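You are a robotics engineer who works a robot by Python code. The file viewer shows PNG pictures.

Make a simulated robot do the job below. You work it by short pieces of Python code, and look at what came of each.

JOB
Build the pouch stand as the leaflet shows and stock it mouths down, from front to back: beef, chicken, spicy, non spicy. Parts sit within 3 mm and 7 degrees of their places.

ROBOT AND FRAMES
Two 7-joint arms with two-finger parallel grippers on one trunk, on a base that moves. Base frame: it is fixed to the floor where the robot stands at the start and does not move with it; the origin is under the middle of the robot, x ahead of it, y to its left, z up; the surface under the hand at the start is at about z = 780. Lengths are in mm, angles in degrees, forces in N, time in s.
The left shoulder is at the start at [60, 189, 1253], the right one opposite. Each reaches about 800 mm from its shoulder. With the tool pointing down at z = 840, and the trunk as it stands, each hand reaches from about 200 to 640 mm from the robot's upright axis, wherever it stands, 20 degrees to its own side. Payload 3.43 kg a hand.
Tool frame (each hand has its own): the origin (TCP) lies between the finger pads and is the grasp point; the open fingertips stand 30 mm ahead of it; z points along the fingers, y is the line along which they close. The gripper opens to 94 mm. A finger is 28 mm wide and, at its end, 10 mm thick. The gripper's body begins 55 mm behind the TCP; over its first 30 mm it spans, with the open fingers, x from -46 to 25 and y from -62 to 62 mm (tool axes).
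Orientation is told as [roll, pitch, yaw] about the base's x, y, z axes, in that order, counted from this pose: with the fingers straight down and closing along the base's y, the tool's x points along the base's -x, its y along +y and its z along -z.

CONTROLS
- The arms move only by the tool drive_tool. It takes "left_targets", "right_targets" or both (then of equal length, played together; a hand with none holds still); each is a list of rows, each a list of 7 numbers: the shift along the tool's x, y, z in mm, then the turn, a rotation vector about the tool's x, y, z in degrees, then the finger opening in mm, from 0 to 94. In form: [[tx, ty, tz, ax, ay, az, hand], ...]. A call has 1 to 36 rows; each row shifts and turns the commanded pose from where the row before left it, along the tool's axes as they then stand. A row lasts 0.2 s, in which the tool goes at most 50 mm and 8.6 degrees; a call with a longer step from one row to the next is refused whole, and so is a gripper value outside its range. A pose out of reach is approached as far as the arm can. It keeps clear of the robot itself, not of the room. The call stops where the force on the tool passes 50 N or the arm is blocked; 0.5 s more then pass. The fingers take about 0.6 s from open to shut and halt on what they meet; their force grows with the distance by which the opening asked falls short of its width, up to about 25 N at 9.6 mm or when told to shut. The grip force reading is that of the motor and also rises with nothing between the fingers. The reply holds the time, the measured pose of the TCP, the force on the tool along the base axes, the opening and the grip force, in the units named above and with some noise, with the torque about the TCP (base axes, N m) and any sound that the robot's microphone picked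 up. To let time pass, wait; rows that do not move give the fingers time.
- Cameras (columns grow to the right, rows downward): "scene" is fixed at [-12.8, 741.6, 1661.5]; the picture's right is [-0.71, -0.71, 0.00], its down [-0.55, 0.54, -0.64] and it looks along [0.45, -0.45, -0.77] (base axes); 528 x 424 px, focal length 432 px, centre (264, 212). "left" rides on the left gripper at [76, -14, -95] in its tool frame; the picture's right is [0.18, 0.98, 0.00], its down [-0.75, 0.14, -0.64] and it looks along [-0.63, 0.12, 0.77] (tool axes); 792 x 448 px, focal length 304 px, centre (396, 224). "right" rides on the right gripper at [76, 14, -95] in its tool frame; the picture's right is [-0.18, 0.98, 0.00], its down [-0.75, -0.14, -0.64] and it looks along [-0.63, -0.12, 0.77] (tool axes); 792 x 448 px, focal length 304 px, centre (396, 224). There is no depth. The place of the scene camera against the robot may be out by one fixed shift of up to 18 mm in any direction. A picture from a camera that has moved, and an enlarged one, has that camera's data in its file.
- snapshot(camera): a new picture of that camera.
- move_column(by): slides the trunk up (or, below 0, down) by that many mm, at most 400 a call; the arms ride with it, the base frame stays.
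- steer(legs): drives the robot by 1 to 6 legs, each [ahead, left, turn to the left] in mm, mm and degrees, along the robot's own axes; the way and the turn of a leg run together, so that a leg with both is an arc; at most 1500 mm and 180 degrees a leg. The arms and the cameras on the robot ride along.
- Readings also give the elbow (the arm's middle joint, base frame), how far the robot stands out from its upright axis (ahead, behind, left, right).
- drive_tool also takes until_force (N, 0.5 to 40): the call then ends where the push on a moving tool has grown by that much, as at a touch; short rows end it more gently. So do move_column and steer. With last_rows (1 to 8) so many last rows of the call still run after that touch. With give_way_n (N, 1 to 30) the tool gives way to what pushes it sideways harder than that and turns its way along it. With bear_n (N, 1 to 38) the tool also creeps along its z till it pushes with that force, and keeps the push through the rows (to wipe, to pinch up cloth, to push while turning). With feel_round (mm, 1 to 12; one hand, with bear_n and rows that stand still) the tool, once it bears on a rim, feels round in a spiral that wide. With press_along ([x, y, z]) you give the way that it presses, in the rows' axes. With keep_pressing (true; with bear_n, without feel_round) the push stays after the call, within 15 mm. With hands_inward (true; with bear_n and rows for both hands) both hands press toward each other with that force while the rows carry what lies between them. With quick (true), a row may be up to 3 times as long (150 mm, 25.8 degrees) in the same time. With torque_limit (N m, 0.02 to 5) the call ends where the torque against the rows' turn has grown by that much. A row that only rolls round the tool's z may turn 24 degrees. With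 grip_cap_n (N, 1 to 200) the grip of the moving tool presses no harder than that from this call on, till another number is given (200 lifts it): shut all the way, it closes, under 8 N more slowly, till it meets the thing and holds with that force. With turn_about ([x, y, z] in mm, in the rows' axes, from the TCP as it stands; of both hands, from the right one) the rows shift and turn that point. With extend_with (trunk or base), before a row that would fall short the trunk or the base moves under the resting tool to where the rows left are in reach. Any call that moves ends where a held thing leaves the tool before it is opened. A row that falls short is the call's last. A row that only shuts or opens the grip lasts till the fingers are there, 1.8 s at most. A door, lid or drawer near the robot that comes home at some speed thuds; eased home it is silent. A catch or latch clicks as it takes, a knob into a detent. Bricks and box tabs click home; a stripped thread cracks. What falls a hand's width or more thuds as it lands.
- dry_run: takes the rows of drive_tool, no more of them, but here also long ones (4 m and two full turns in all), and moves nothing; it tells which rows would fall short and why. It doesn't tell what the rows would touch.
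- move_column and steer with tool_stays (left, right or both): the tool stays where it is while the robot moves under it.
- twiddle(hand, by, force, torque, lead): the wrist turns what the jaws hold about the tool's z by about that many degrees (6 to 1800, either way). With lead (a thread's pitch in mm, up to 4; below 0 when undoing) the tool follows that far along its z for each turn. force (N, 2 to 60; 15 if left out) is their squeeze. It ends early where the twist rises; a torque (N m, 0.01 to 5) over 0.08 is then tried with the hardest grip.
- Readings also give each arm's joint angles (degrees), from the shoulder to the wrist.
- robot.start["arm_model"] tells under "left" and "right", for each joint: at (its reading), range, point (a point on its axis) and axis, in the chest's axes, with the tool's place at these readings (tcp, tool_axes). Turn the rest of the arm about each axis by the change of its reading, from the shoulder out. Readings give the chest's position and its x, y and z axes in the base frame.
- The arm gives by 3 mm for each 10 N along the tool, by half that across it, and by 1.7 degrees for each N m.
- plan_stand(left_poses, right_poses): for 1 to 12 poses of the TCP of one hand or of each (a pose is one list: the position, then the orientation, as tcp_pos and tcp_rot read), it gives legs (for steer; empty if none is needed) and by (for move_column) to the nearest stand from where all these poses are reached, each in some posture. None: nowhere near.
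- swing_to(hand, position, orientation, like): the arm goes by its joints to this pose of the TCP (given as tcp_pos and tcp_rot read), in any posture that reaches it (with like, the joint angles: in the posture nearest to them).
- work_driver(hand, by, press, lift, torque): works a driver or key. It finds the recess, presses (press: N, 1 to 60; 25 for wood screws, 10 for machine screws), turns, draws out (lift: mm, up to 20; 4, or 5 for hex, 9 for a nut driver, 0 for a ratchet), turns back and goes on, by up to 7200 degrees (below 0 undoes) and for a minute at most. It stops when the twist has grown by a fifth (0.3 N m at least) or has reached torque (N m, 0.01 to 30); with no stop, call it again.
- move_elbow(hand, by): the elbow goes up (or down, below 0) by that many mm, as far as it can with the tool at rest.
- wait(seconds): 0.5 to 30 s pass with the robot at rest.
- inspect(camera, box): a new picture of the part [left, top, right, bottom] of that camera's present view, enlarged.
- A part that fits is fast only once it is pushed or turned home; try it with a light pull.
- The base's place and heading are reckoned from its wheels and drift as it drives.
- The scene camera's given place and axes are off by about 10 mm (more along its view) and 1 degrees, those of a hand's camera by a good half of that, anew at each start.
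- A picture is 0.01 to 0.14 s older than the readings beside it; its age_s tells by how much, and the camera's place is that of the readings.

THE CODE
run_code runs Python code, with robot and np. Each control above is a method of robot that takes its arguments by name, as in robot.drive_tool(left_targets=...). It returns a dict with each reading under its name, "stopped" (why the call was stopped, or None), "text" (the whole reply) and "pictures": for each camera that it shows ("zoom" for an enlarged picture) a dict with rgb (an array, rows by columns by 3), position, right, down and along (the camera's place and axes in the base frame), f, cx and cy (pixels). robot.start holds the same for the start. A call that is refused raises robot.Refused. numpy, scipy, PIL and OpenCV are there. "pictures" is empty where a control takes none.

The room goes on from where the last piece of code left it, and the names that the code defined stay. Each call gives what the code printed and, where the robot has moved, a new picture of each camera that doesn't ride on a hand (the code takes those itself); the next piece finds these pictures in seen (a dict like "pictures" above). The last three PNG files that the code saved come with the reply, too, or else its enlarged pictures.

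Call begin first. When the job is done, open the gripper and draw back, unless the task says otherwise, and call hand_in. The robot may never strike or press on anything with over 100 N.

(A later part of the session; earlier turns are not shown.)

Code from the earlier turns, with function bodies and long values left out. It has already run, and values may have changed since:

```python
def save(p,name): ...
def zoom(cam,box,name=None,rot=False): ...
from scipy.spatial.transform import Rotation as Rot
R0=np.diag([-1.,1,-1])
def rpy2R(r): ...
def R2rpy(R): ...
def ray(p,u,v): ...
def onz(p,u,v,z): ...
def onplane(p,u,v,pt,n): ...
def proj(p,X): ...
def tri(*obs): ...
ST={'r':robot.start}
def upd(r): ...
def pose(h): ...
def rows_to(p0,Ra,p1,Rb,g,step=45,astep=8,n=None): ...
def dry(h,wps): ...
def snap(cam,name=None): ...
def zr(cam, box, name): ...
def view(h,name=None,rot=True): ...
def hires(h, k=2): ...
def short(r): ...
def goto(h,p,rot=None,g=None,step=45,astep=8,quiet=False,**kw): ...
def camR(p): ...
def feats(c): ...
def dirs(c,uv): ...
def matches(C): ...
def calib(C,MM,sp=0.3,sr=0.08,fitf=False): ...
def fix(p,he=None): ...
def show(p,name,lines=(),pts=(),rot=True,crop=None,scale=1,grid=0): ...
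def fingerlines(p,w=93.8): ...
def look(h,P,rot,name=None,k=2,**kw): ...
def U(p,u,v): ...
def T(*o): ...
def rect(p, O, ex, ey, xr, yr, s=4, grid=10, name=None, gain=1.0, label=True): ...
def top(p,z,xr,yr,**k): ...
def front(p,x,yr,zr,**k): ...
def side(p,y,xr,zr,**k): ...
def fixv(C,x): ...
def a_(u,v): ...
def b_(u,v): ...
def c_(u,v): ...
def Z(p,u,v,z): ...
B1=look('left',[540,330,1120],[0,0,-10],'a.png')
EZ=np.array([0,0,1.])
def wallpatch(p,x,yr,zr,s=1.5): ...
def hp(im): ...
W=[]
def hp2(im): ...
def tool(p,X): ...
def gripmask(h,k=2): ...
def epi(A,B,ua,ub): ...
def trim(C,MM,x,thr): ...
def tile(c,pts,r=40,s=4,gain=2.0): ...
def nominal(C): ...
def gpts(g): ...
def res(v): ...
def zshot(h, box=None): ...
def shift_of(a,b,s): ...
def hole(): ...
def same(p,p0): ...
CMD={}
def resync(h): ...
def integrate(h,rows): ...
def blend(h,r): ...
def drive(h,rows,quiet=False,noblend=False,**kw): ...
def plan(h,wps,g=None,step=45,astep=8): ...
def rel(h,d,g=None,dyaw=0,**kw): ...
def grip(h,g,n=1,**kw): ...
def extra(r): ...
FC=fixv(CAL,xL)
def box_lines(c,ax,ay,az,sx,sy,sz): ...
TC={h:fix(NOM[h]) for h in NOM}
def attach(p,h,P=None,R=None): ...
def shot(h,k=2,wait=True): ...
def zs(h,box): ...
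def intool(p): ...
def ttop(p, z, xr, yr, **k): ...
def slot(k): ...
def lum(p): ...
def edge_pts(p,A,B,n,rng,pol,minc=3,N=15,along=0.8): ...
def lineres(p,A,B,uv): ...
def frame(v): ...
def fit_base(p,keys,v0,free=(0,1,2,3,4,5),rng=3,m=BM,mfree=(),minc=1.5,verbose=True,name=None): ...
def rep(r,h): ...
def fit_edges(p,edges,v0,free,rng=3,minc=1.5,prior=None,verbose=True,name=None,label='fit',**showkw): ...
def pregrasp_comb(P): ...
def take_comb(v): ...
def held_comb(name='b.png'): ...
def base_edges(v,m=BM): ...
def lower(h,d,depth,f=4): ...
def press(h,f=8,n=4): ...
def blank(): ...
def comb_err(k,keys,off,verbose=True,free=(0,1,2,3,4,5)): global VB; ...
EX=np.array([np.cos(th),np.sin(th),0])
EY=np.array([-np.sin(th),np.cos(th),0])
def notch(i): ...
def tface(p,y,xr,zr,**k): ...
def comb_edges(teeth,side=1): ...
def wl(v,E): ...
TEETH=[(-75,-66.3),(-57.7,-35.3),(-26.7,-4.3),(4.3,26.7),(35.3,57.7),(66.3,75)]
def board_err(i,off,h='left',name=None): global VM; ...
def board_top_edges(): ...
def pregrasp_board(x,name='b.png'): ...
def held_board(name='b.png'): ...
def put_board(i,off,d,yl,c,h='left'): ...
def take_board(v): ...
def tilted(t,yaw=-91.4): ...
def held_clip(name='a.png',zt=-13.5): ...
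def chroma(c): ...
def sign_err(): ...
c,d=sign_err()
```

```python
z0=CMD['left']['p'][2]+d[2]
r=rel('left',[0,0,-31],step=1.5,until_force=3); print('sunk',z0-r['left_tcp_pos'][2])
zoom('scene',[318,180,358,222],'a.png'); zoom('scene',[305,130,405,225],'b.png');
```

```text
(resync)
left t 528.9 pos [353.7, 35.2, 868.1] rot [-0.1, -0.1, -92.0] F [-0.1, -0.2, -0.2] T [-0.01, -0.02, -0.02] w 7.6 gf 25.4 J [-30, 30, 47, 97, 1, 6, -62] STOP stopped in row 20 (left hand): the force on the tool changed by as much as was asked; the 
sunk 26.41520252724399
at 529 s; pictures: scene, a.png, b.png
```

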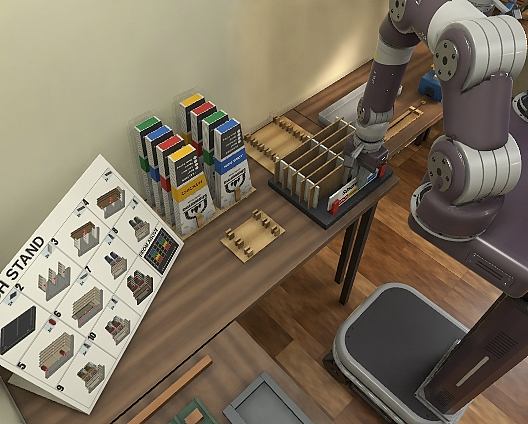

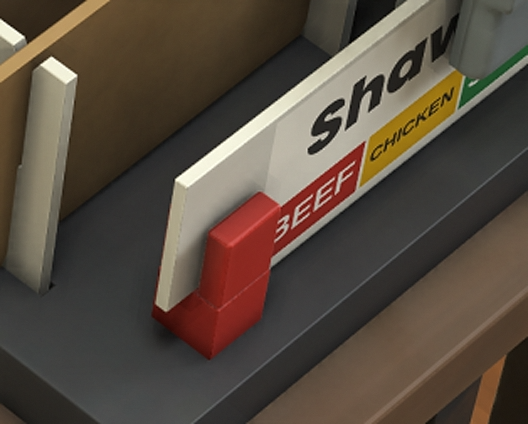

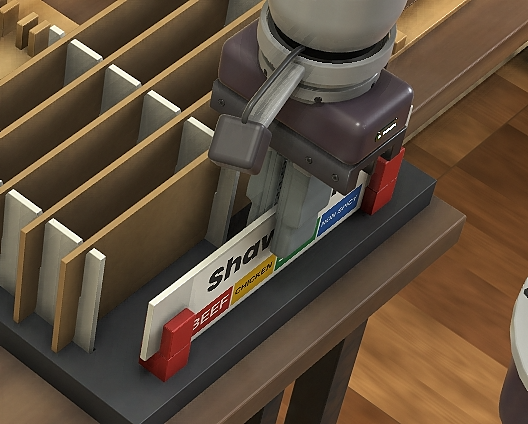

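```python
press('left',f=5); grip('left',16); rel('left',[0,0,45],step=10,quiet=True); rel('left',[0,0,50],quiet=True)
goto('left',[330,40,985],[0,0,-10],g=94,quiet=True)
c=shot('left'); show(c,'a.png',scale=0.8)
v,m=fit_base(c,[('o','l'),('o','r'),('b','r')],[465,33.5,799.8,-1.45],free=(0,1,2,3),rng=3); o,R=frame(v)
rect(c,o+R@[-112.1,0,0],-R[:,1],EZ,(-125,125),(80,-10),s=5.5,grid=10,name='b.png');
```

```text
left t 530.6 pos [353.5, 34.9, 867.9] rot [0.0, -0.2, -92.0] F [0.67, 2.12, 7.58] T [-0.05, -0.02, 0.01] w 7.6 gf 25.0 J [-30, 30, 47, 97, 1, 6, -62] 
left t 532.2 pos [354.0, 35.3, 869.5] rot [-0.1, -0.2, -92.0] F [0.05, 0.09, 0.58] T [0.01, 0.02, -0.01] w 15.5 gf 0.0 J [-30, 30, 47, 97, 1, 6, -63] 
base [465.82  31.37 796.45  -1.49   0.     0.  ] {} ol:7/-0.2 or:7/-0.0 br:15/0.0
at 538 s; pictures: scene, a.png, b.png
```

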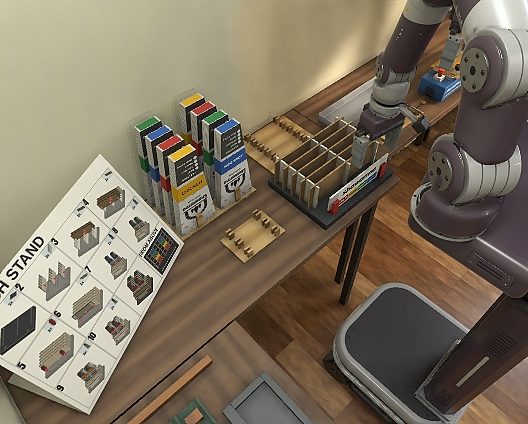

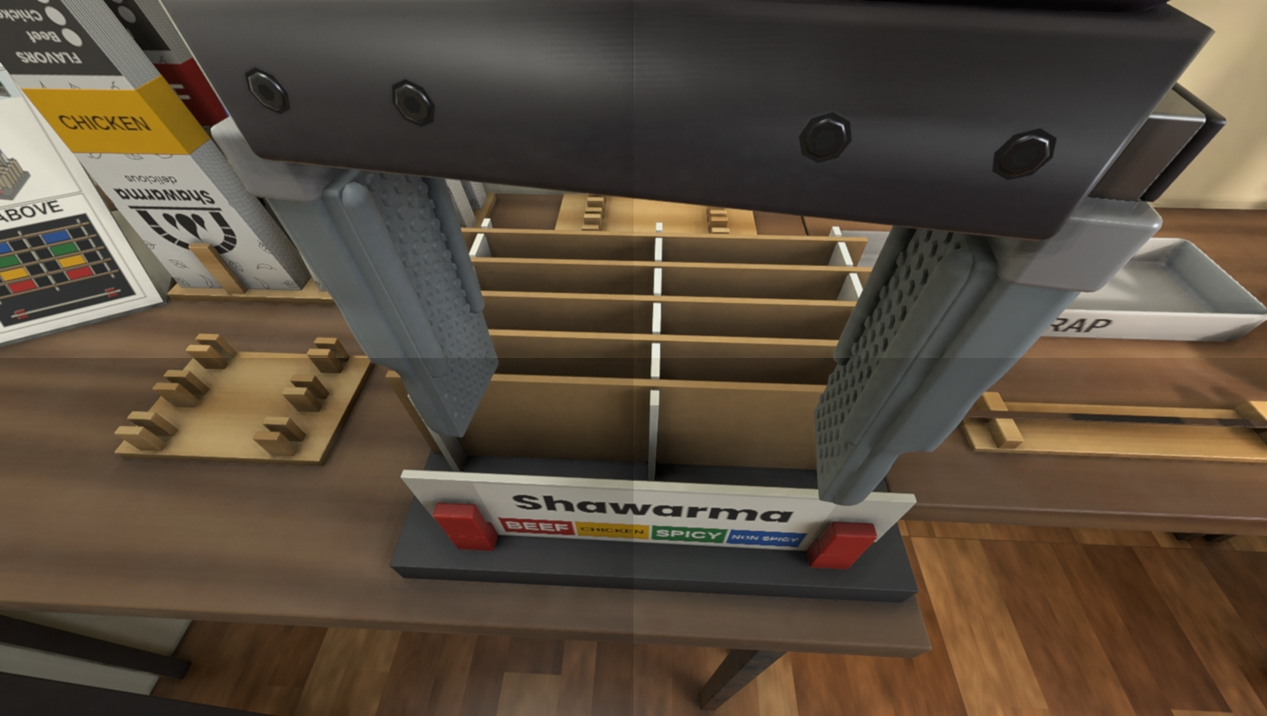

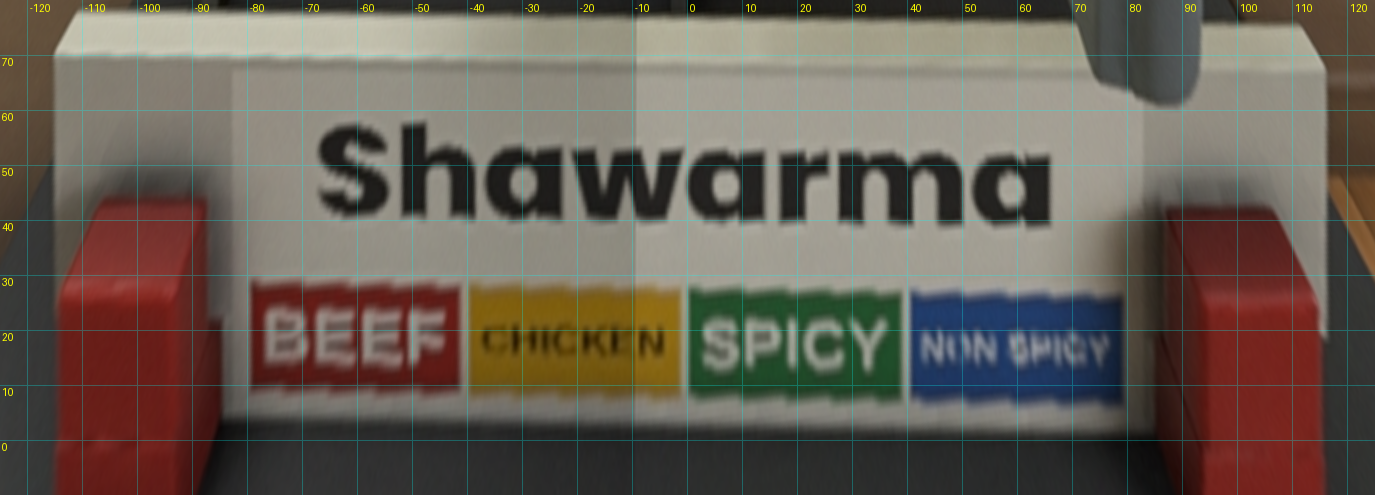

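```python
B1n=attach(B1,'left',B1['tcp'],B1['R']); F0=FC[0]
print('yellow TR front',T((B1n,686,537),(F0,741,280)))
print('blue TL front',T((B1n,895,547),(F0,888,288),(W[0],27/0.6,301/0.6)))
print('blue TR front',T((F0,1016,293),(W[0],160/0.6,310/0.6)))
print('blue TR back',T((F0,1007,269),(W[0],202/0.6,286/0.6)))
print('blue BL',T((B1n,808,750),(F0,810,608)),'BR',T((B1n,985,757),(F0,966,614)))
print('yellow BL',T((B1n,607,745),(F0,629,603)),'BR',T((B1n,780,748),(F0,786,607)))
print('green TR front',T((B1n,1040,447),(W[0],224/0.6,268/0.6)))
front(F0,571,(200,460),(770,1040),s=3.6,name='a.png'); top(B1n,1024,(550,760),(220,440),s=4.5,name='b.png');
```

```text
yellow TR front (array([ 575. ,  367.1, 1030.9]), [0.63, 0.63])
blue TL front (array([ 571.7,  299.4, 1032.1]), [0.53, 1.55, 1.8])
blue TR front (array([ 569.7,  242.6, 1032.9]), [1.98, 1.98])
blue TR back (array([ 593.1,  240.5, 1033.2]), [1.15, 1.15])
blue BL (array([573.6, 323.6, 783.9]), [0.05, 0.05]) BR (array([570.8, 212.4, 785.2]), [0.17, 0.17])
yellow BL (array([575.2, 453.1, 782.5]), [0.33, 0.33]) BR (array([574.8, 341.2, 782.8]), [0.3, 0.3])
green TR front (array([ 613.2,  242.3, 1034.3]), [0.25, 0.25])
at 538 s; pictures: a.png, b.png
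```

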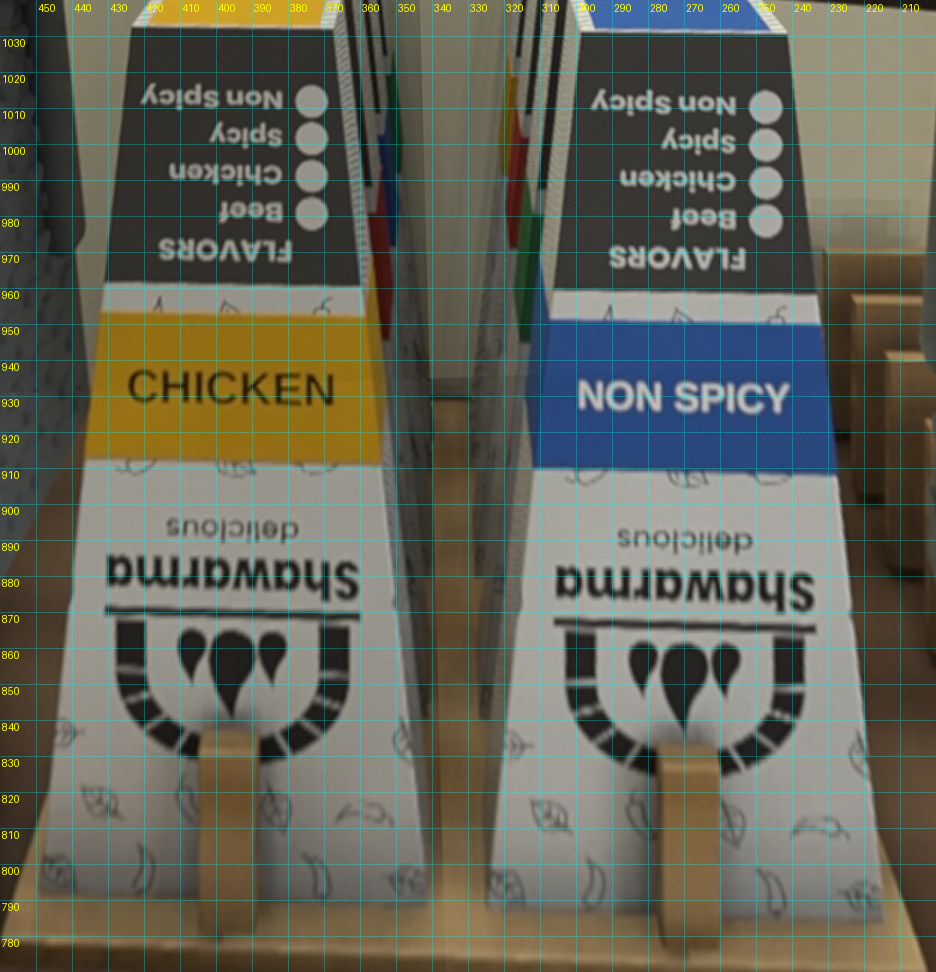

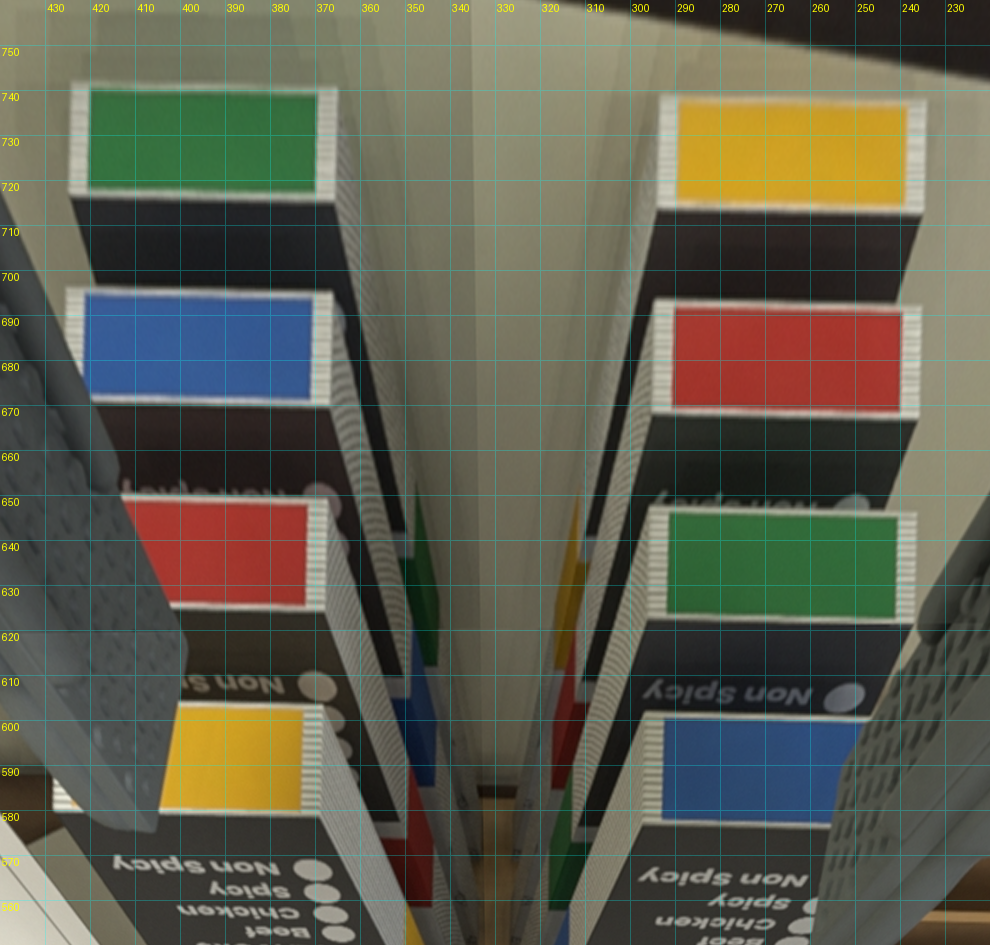

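```python
print(ST['r']['right_tcp_pos'],ST['r']['chest position'])
r=upd(robot.move_column(by=170)); resync('left'); resync('right'); print(r['chest position'],r['left_tcp_pos'],r['right_tcp_pos'])
goto('right',[170,-420,1230],[0,0,-30])
r=upd(robot.steer(legs=[[0,200,0]])); print(r['stopped'],r['robot x, y, heading'],r['stands out'],extra(r))
resync('left'); resync('right')
c=look('left',[300,200,1160],[0,12,-10]); show(c,'a.png',scale=0.7);
```

```text
[327.4, -251.8, 1110.0] [29.4, 1.7, 1200.5]
[29.7, 0.7, 1368.4] [329.9, 39.4, 1154.8] [327.1, -251.2, 1277.7]
right t 542.0 pos [169.9, -420.3, 1231.7] rot [0.2, 0.1, -29.9] F [0.0, 0.0, -0.3] T [0.0, -0.02, -0.02] w 93.9 gf 0.1 J [71, 3, 17, 134, 0, 26, -41] 
None [29.4, 199.0, -0.4] [354.0, 265.0, 273.0, 488.0] []
(resync)
left t 545.4 pos [301.4, 204.7, 1161.7] rot [-0.3, 11.8, -10.1] F [0.5, 0.1, 0.0] T [0.0, 0.01, 0.01] w 94.1 gf 0.0 J [-36, 13, 37, 108, 10, 33, 17]
at 546 s; pictures: scene, a.png
```

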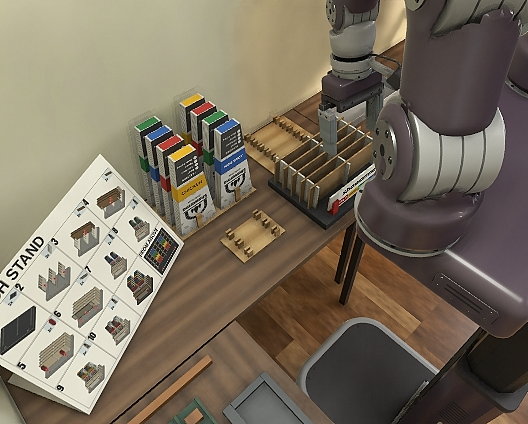

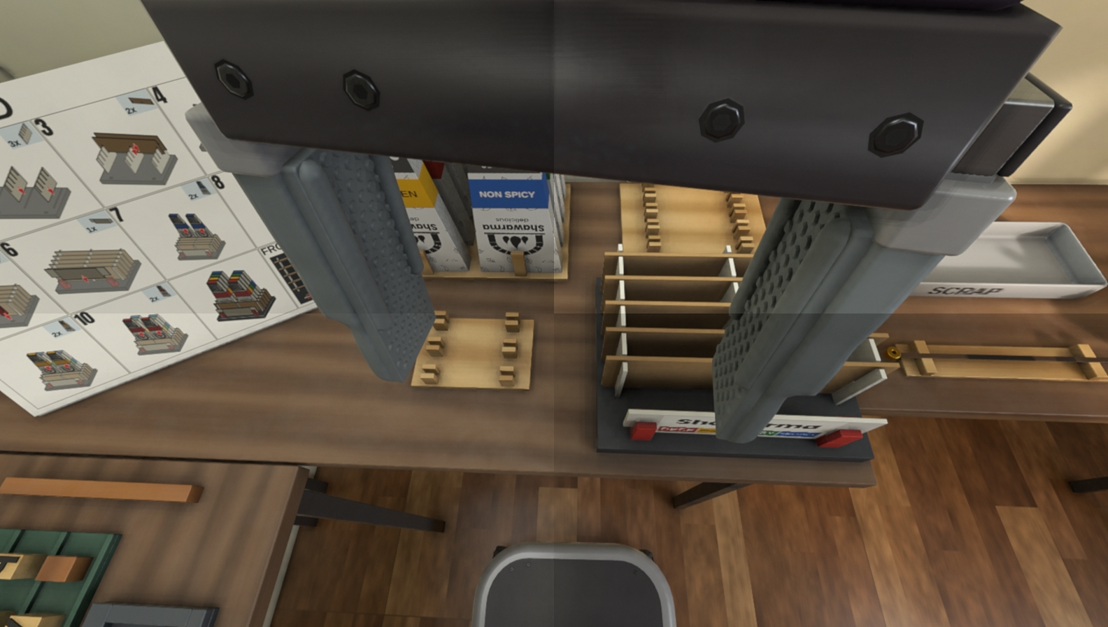

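```python
k=1/0.7
print('legs',Z(c,445*k,527*k,0),Z(c,675*k,503*k,0),'wheels',Z(c,494*k,552*k,80),Z(c,652*k,555*k,80),'deck',Z(c,473*k,620*k,200),Z(c,675*k,620*k,200))
goto('left',[330,300,1160],[0,0,-1.4],quiet=True)
r=upd(robot.steer(legs=[[120,0,0]])); print(r['stopped'],r['robot x, y, heading'],r['stands out'],extra(r)); resync('left'); resync('right')
goto('left',[540,269,1110],[0,0,-1.4],g=85)
c=shot('left'); show(c,'a.png'); top(c,1033,(550,740),(220,440),s=4.5,name='b.png');
```

```text
legs [295.  537.4   0. ] [361.4 -77.8   0. ] wheels [239.5 388.6  80. ] [239.1   8.4  80. ] deck [118.4 402.5 200. ] [126.4  -7.1 200. ]
None [147.5, 197.0, -0.4] [352.0, 240.0, 271.0, 483.0] []
left t 550.7 pos [537.6, 269.9, 1110.7] rot [0.0, 0.1, -1.0] F [-0.5, 0.0, -0.5] T [-0.02, -0.02, 0.01] w 85.2 gf 0.0 J [-19, 23, 39, 97, 0, 20, 19]
at 551 s; pictures: scene, a.png, b.png
```

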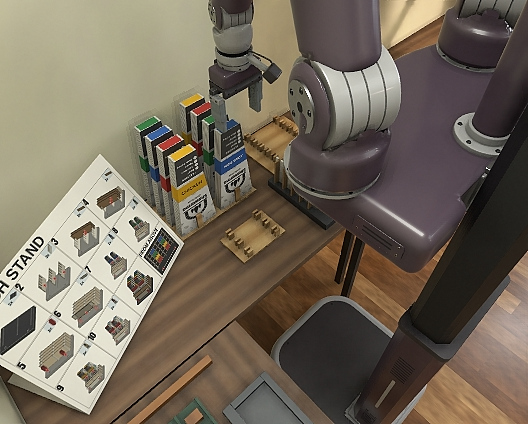

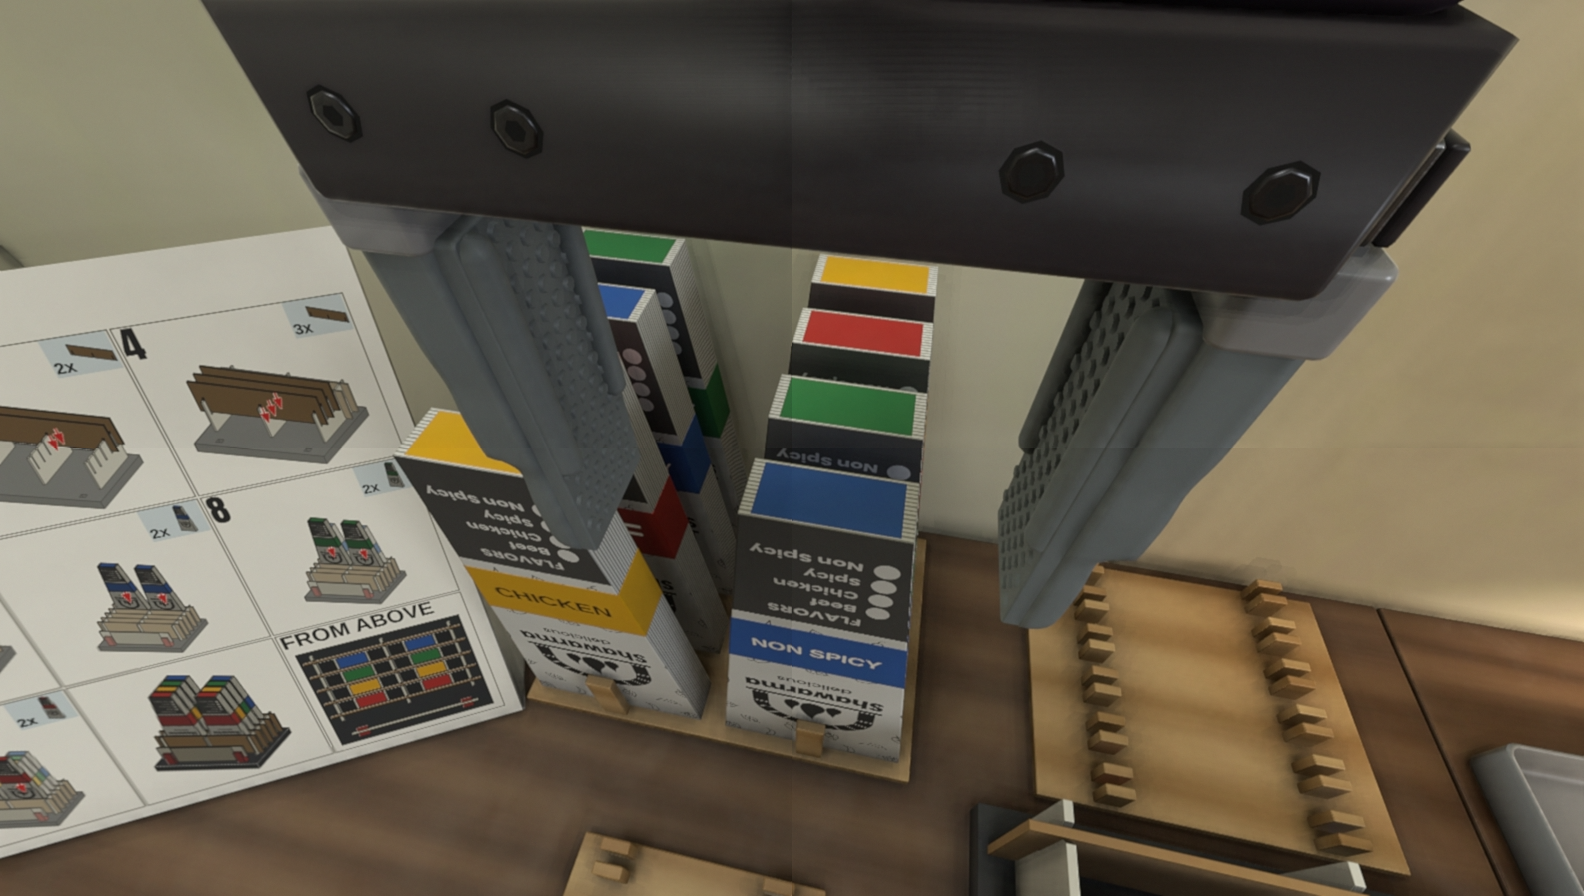

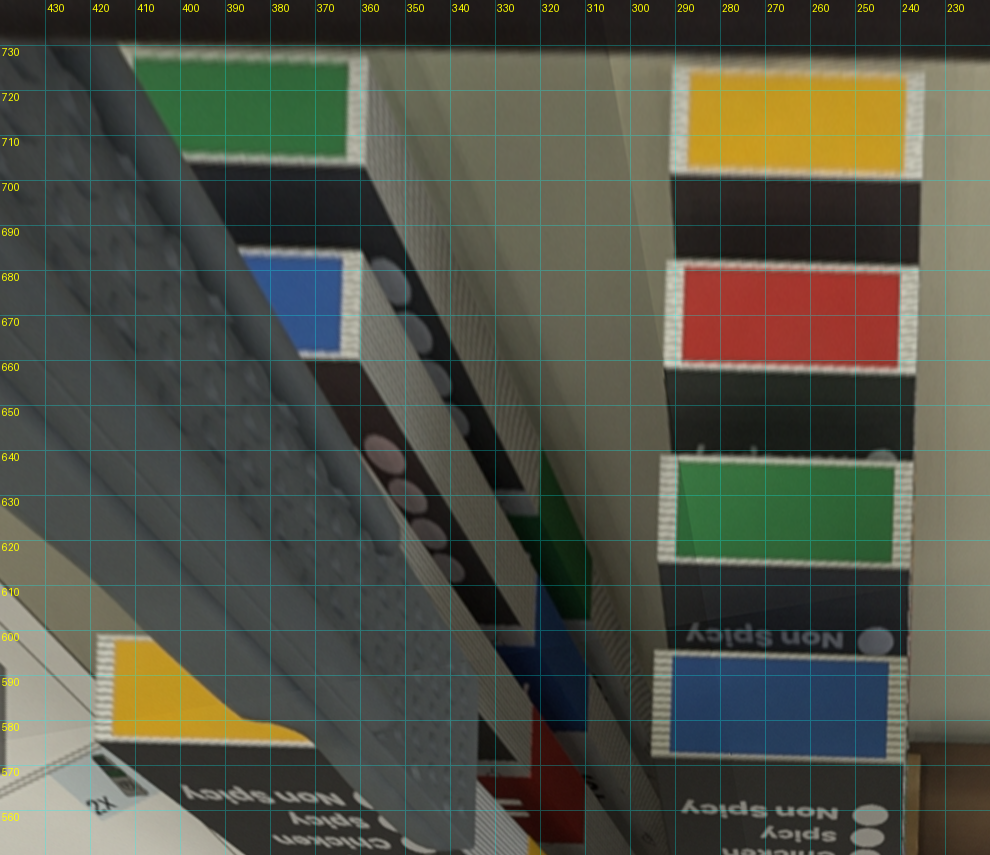

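```python
def minch(c):
    q=dict(c); q['_g']=c['rgb'].min(2).astype(np.float32); q['_gid']=id(q['rgb']); return q
def top_edges(w=48.4,t=22.2):
    return [((t/2,-w/2+3,0),(t/2,w/2-3,0),(1,0,0),1),((-t/2,-w/2+3,0),(-t/2,w/2-3,0),(-1,0,0),1),((-t/2+2,w/2,0),(t/2-2,w/2,0),(0,1,0),1),((-t/2+2,-w/2,0),(t/2-2,-w/2,0),(0,-1,0),1)]
c1=c
goto('left',[583,267,1085],[0,0,-1.4],g=85,step=20)
c2=shot('left')
for z in(1029,1031,1033):
    for cc in(c1,c2): fit_edges(minch(cc),top_edges(),[583,267,z,-1.4],(0,1,3),rng=2,label=str(z))
show(c2,'a.png',scale=0.7); ttop(c2,1032,(-25,65),(-40,40),s=8,grid=5,name='b.png'); print(c2['tcp'])
```

```text
left t 552.4 pos [583.7, 266.4, 1085.6] rot [0.3, 0.2, -1.6] F [-0.7, -0.1, 0.3] T [0.02, -0.01, 0.01] w 85.2 gf 0.0 J [-18, 33, 36, 87, 0, 24, 16] 
1029 [ 585.96  266.65 1029.     -1.61    0.      0.  ] 0:10/-1.0 1:10/0.1 2:4/-2.0 3:4/0.1
1029 [ 585.42  267.12 1029.     -1.53    0.      0.  ] 0:10/-0.8 1:10/0.2 2:4/-2.9 3:4/0.0
1031 [ 584.68  266.9  1031.     -1.67    0.      0.  ] 0:10/-1.5 1:10/0.1 2:4/-0.3 3:4/0.3
1031 [ 584.54  267.36 1031.     -1.45    0.      0.  ] 0:10/-1.8 1:10/0.1 2:4/-0.3 3:4/0.2
1033 [ 583.39  266.96 1033.     -1.66    0.      0.  ] 0:10/-2.0 1:10/0.1 2:4/1.0 3:4/-0.1
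1033 [ 582.79  267.47 1033.     -1.52    0.      0.  ] 0:10/-0.1 1:10/3.2 2:4/2.0 3:4/-0.1
[ 583.2  266.8 1085.2]
at 553 s; pictures: scene, a.png, b.png
```

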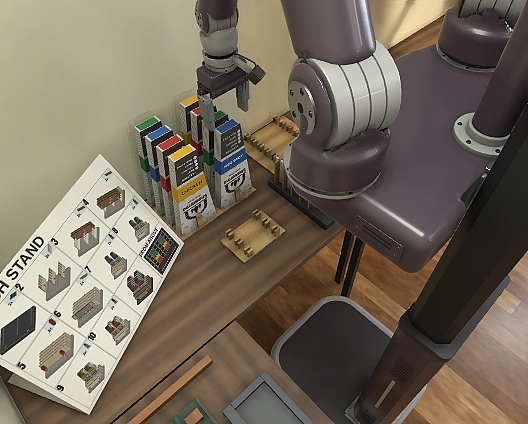

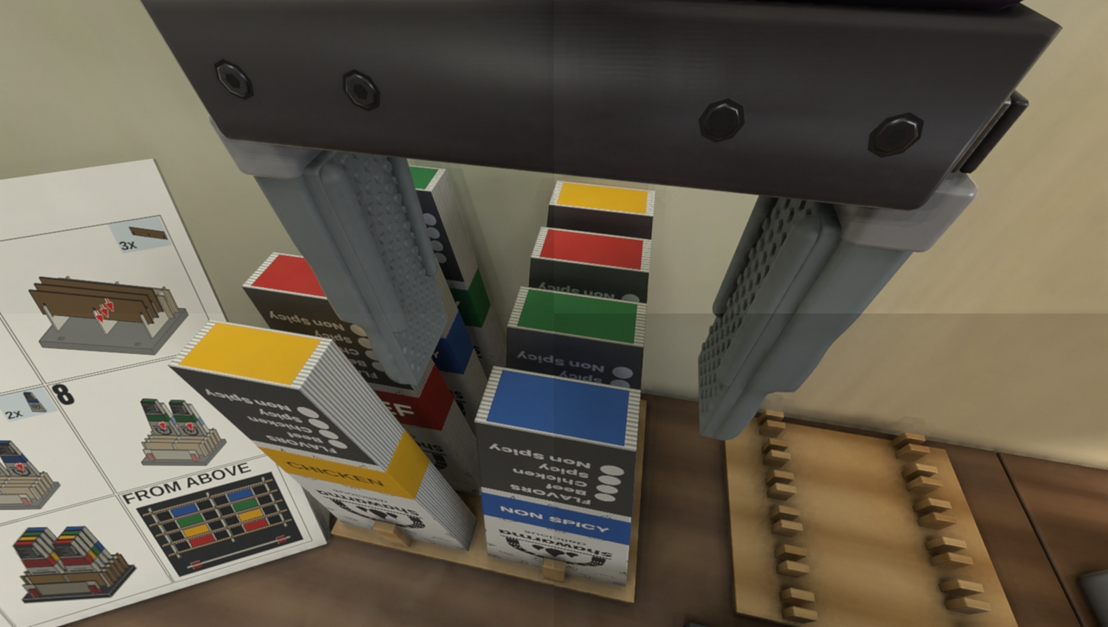

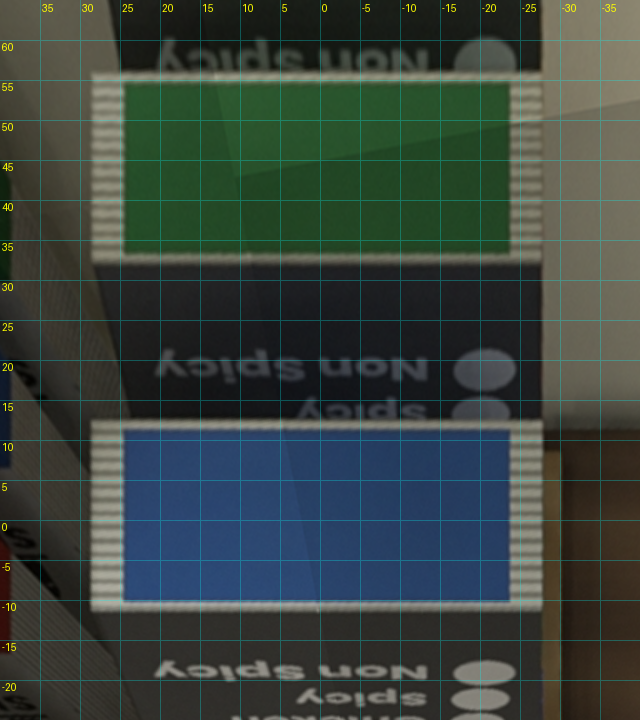

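```python
def top_edges(w=48.6,t=21.7):
    return [((t/2,-w/2+3,0),(t/2,w/2-3,0),(1,0,0),1),((-t/2,-w/2+3,0),(-t/2,w/2-3,0),(-1,0,0),1),((-t/2+2,w/2,0),(t/2-2,w/2,0),(0,1,0),1),((-t/2+2,-w/2,0),(t/2-2,-w/2,0),(0,-1,0),1)]
v=fit_edges(minch(c2),top_edges(),[584,267,1031,-1.4],(0,1,2,3),rng=1.5)
def take_pouch(v,pitch=0,lift=60):
    R=Rot.from_euler('z',v[3],degrees=True).as_matrix()@rpy2R([0,-pitch,0])
    ex=np.array([np.cos(np.radians(v[3])),np.sin(np.radians(v[3])),0])
    tip=np.array(v[:3])+[0,0,-22 if pitch==0 else -19]-ex*(2.5 if pitch==0 else 0.5)
    P=tip-30*R[:,2]
    goto('left',P+[0,0,36],R,g=78,noblend=True,quiet=True,step=15)
    r=goto('left',P,R,step=8,until_force=4,noblend=True); assert not r['stopped']
    grip('left',68,n=2,quiet=True); grip('left',0)
    r=rel('left',[0,0,10],step=4,until_force=8); assert not r['stopped']
    r=rel('left',[0,0,lift-10],step=10); r=upd(robot.wait(seconds=0.7)); rep(r,'left')
take_pouch(v)
c=shot('left'); show(c,'a.png')
```

```text
fit [ 584.4   267.39 1030.76   -1.45    0.      0.  ] 0:10/-0.1 1:10/0.1 2:4/-0.1 3:4/0.1
left t 555.6 pos [580.8, 267.3, 1040.4] rot [-0.1, -0.3, -1.7] F [-0.9, -0.2, -0.3] T [0.0, 0.0, 0.0] w 78.0 gf 0.2 J [-17, 40, 38, 83, 0, 19, 16] 
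left t 558.1 pos [580.4, 267.4, 1040.5] rot [-0.1, -0.1, -1.6] F [-0.13, -0.14, 0.07] T [0.0, -0.03, 0.0] w 61.5 gf 25.5 J [-17, 40, 38, 83, 1, 19, 16] 
left t 559.1 pos [579.8, 266.8, 1050.2] rot [0.0, 0.0, -1.6] F [-0.9, -0.6, -1.7] T [0.0, 0.04, 0.01] w 61.5 gf 24.7 J [-17, 38, 38, 84, 0, 20, 16] 
left t 560.5 pos [580.8, 268.1, 1100.2] rot [0.0, 0.0, -1.6] F [0.3, -0.5, -2.3] T [-0.01, 0.01, -0.04] w 61.5 gf 25.0 J [-17, 31, 36, 88, 0, 25, 16] 
left t 561.2 pos [580.9, 268.1, 1099.9] rot [0.0, 0.0, -1.6] F [-0.09, 0.17, -2.2] T [0.01, -0.02, 0.0] w 61.5 gf 25.3 J [-17, 31, 36, 88, 0, 25, 16]
at 562 s; pictures: scene, a.png
```

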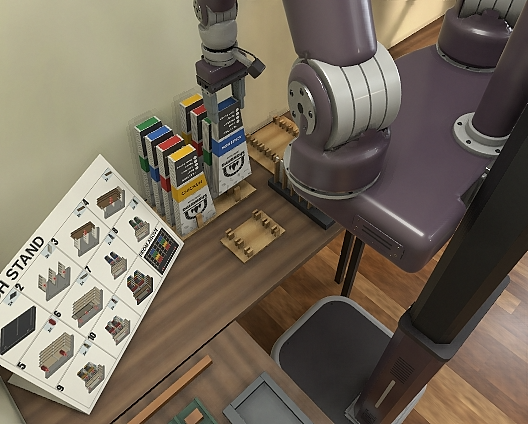

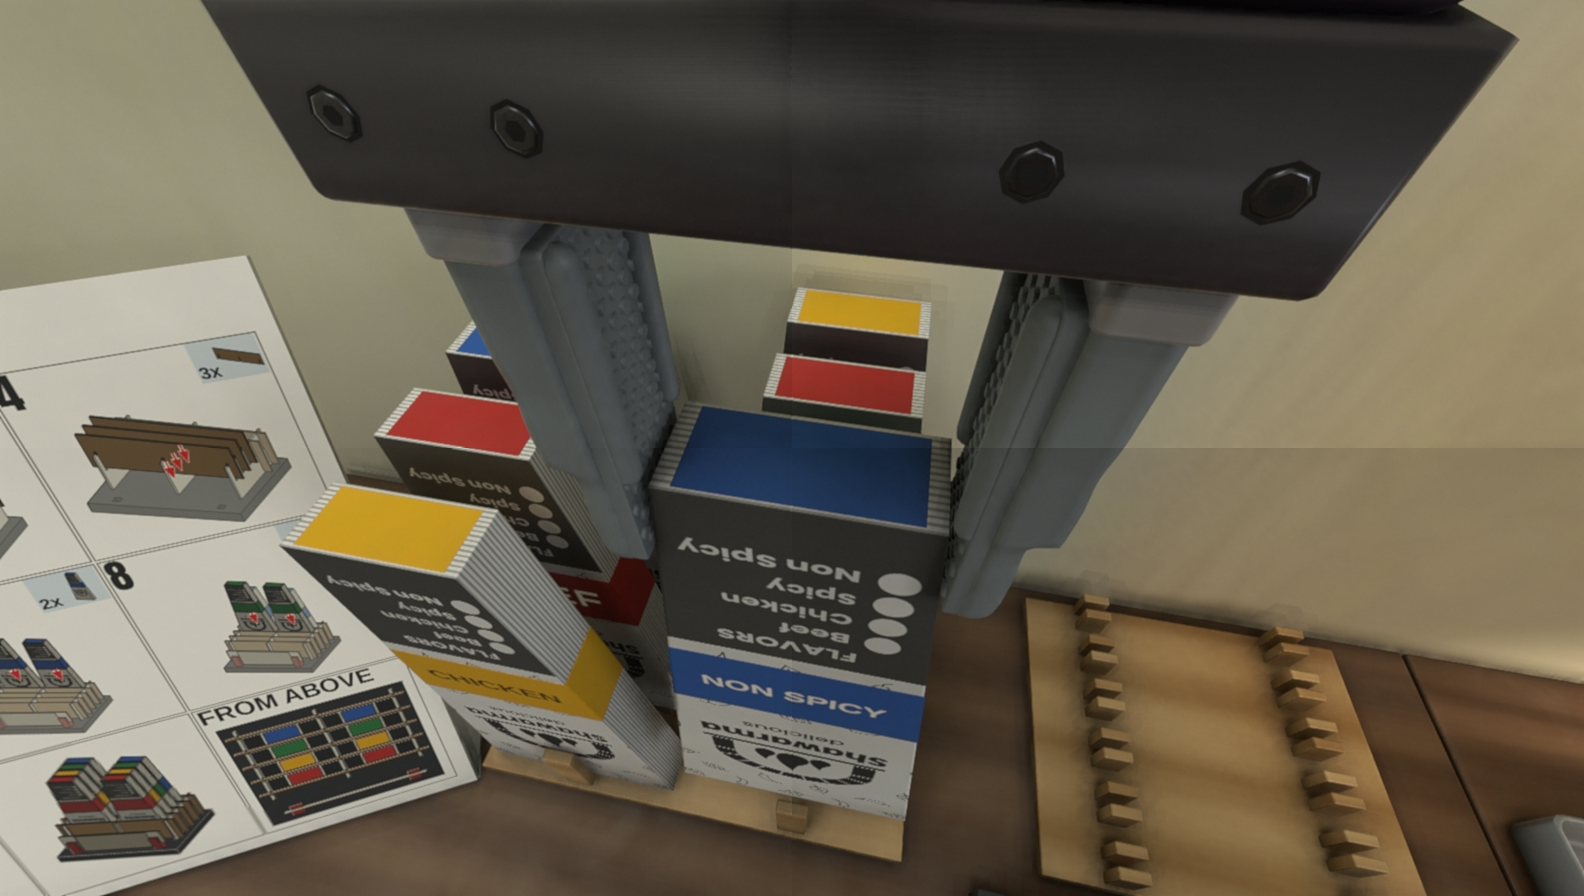

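```python
def cell(r,s): return np.array([465,32.5,0])+EX*(-46.5+31*(r-1))+EY*59*s
rel('left',[-10,0,50],step=15,quiet=True)
goto('left',[520,240,1150],[0,0,-1.45],step=25,quiet=True)
P=cell(4,-1)-2.5*EX; goto('left',[P[0],P[1],1150],[0,0,-1.45],step=30)
goto('left',[P[0],P[1],1135],[0,0,-1.45],step=8)
c=shot('left'); show(c,'a.png')
rect(c,c['tcp']+c['R']@[9.5,0,0],c['R'][:,1],c['R'][:,2],(70,-70),(0,260),s=4,grid=10,name='b.png');
```

```text
left t 566.4 pos [506.0, -27.0, 1151.8] rot [-0.1, 0.0, -1.6] F [-0.4, 1.0, -1.0] T [0.03, -0.01, -0.02] w 61.4 gf 24.9 J [-54, 47, 20, 64, 0, 49, 53] 
left t 567.3 pos [505.6, -29.3, 1137.2] rot [-0.1, 0.0, -1.6] F [0.3, -0.2, -2.6] T [-0.03, 0.04, 0.05] w 61.4 gf 24.9 J [-54, 49, 20, 62, 0, 48, 53]
at 568 s; pictures: scene, a.png, b.png
```

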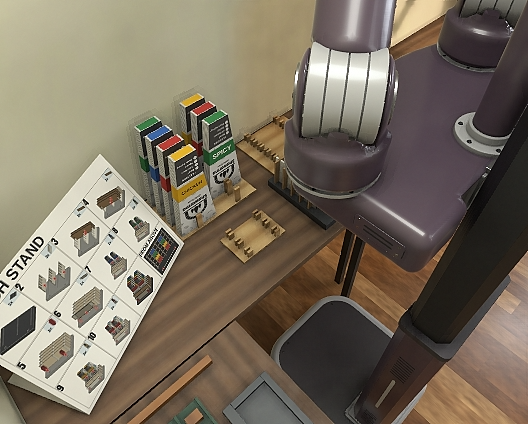

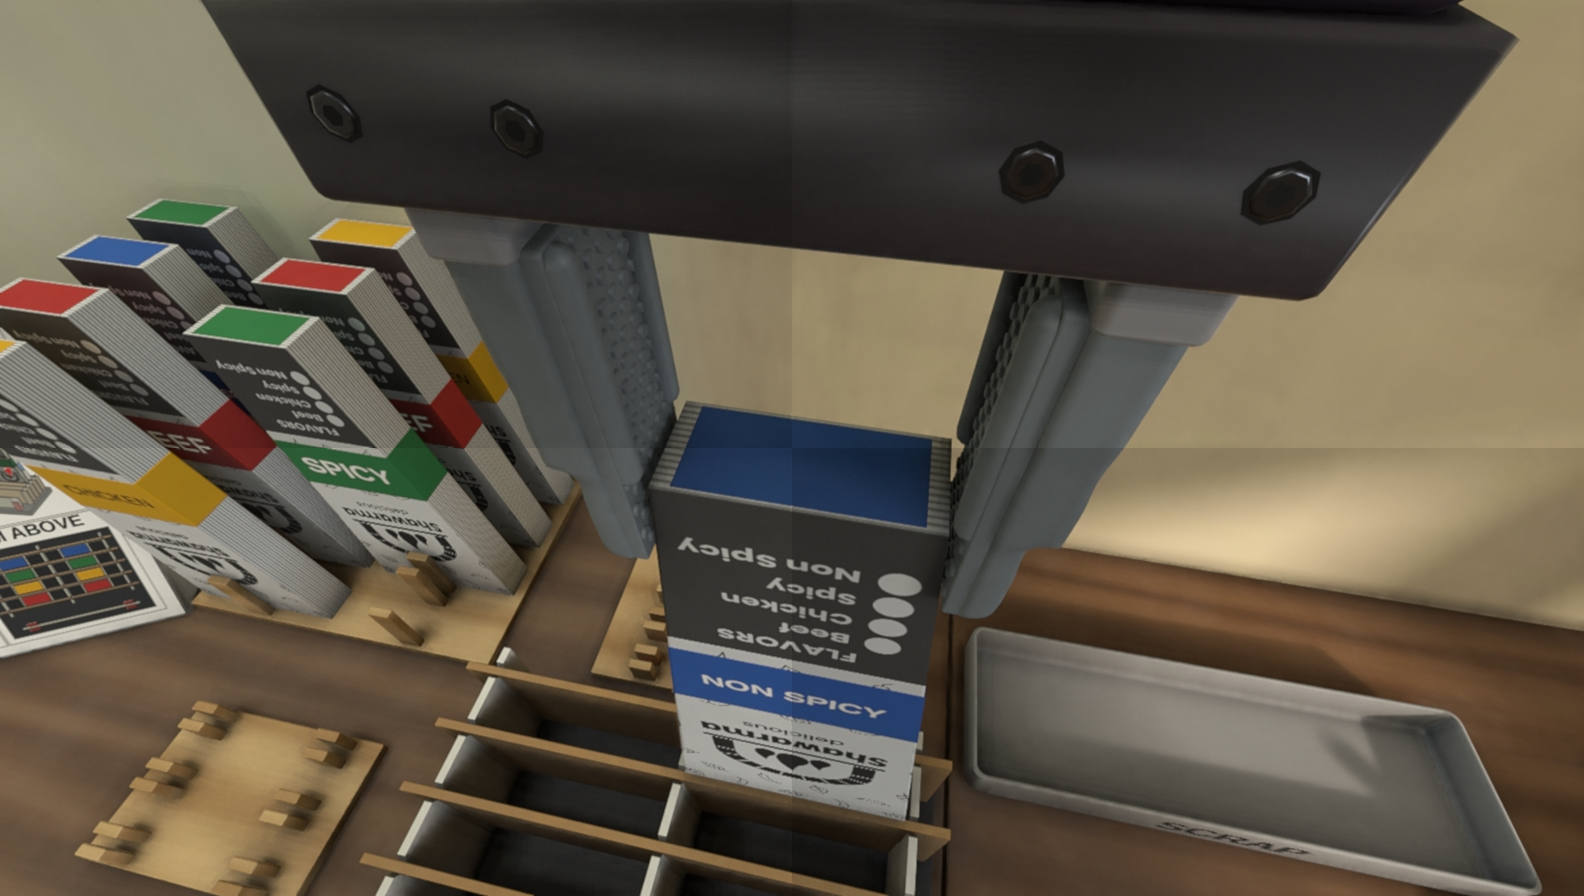

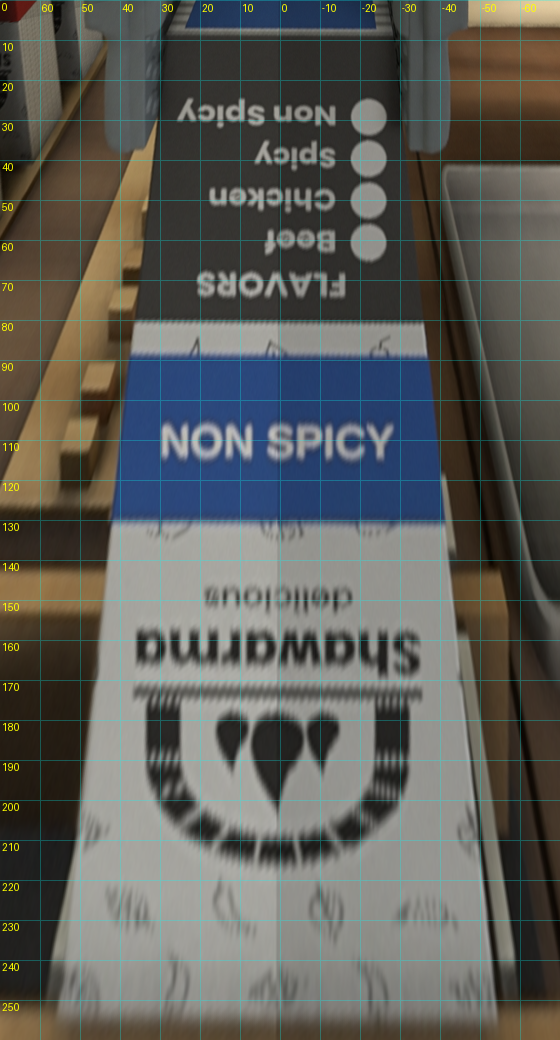

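```python
PH=247.
def hw(z): return 28.4+(55.3-28.4)*(-z)/PH
def pouch_edges():
    E=top_edges()
    for s in(1,-1):
        E+=[((-12,s*hw(-170),-170),(-12,s*hw(-243),-243),(0,s,0),-1)]
    E+=[((-12,-48,-PH),(-12,48,-PH),(0,0,-1),-1),((-12,-34,-122),(-12,34,-122),(0,0,-1),1),((-12,-30,-71.8),(-12,30,-71.8),(0,0,-1),1),((-12,-24,0),(-12,24,0),(0,0,-1),-1)]
    return E
def grid_edges(r,s):
    E=[]
    for i in range(0,r):   # boards in front of the cell
        x=-62+31*i
        if r-i>3: continue
        for y0,y1 in((8,110),(-110,-8)):
            E+=[((x-2,y0,0),(x-2,y1,0),(1,0,0),1)]
            if i<r-1 or np.sign(y0)!=s: E+=[((x+2,y0,0),(x+2,y1,0),(1,0,0),-1)]
    for i in range(0,r):   # comb teeth in front of the cell
        a,b=TEETH[i]
        if r-i>3: continue
        for k in(-1,0,1):
            if k==-s: continue
            E+=[((a+1,k*118+2,0),(b-1,k*118+2,0),(0,1,0),-1),((a+1,k*118-2,0),(b-1,k*118-2,0),(0,1,0),1)]
    return E
VG=np.array([465,32.5,880,-1.45,0,0])
def fit_pouch(c,v0=None,pitch=0,verbose=True):
    if v0 is None:
        Rz=c['R']@R0; e=Rot.from_matrix(Rz).as_euler('xyz',degrees=True)
        v0=[*(c['tcp']+c['R']@[-2.5,0,8.5]),e[2],e[0],e[1]]
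    return fit_edges(minch(c),pouch_edges(),v0,range(6),rng=3,prior=[.02,.02,.02,.02,.05,.05],label='pouch',verbose=verbose)
def pouch_err(r,s,name='a.png',v0=None,verbose=True):
    global VG
    c=shot('left',k=3)
    vp=fit_pouch(c,v0(c) if v0 else None,verbose=verbose)
    VG=fit_edges(c,grid_edges(r,s),VG[:4],(0,1,2,3),rng=2,label='grid',verbose=verbose,prior=[.02,.02,.5,.02,1,1])
    o,R=frame(VG); tgt=o+R@[-46.5+31*(r-1),59*s,0]; op,Rp=frame(vp); bot=op+Rp@[0,0,-PH]
    with np.printoptions(precision=2): print('err',tgt-bot,'pouch yaw,roll,pitch',vp[3:],'grid',VG[:4],'cmd',c['tcp'])
    if name: show(c,name,wl(vp,pouch_edges())+[(l,(255,0,255)) for l in wl(VG,grid_edges(r,s))],crop=[600,560,1800,1344],scale=1.1)
    return tgt-bot,vp,c
d,vp,c=pouch_err(4,-1)
```

```text
pouch [ 509.76  -27.56 1126.92   -1.54    0.18   -0.05] 0:10/0.0 1:10/-0.0 2:4/0.8 3:4/-0.1 4:15/-0.8 5:15/0.2 6:15/0.1 7:15/-0.1 8:14/-0.4 9:12/0.2
grid [467.31  32.44 878.03  -1.5    0.     0.  ] 0:5/-0.3 1:8/0.4 4:15/-0.4 5:15/-0.0 6:11/-0.4 7:14/0.2 8:15/-0.0 9:15/0.5 10:15/0.0 17:3/-0.2 18:3/0.6 19:5/-0.4 20:5/0.1 21:5/-0.0 22:5/0.7
err [ 2.23 -0.96 -1.89] pouch yaw,roll,pitch [-1.54  0.18 -0.05] grid [467.31  32.44 878.03  -1.5 ] cmd [ 507.55  -27.56 1135.  ]
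at 568 s; pictures: scene, a.png
```

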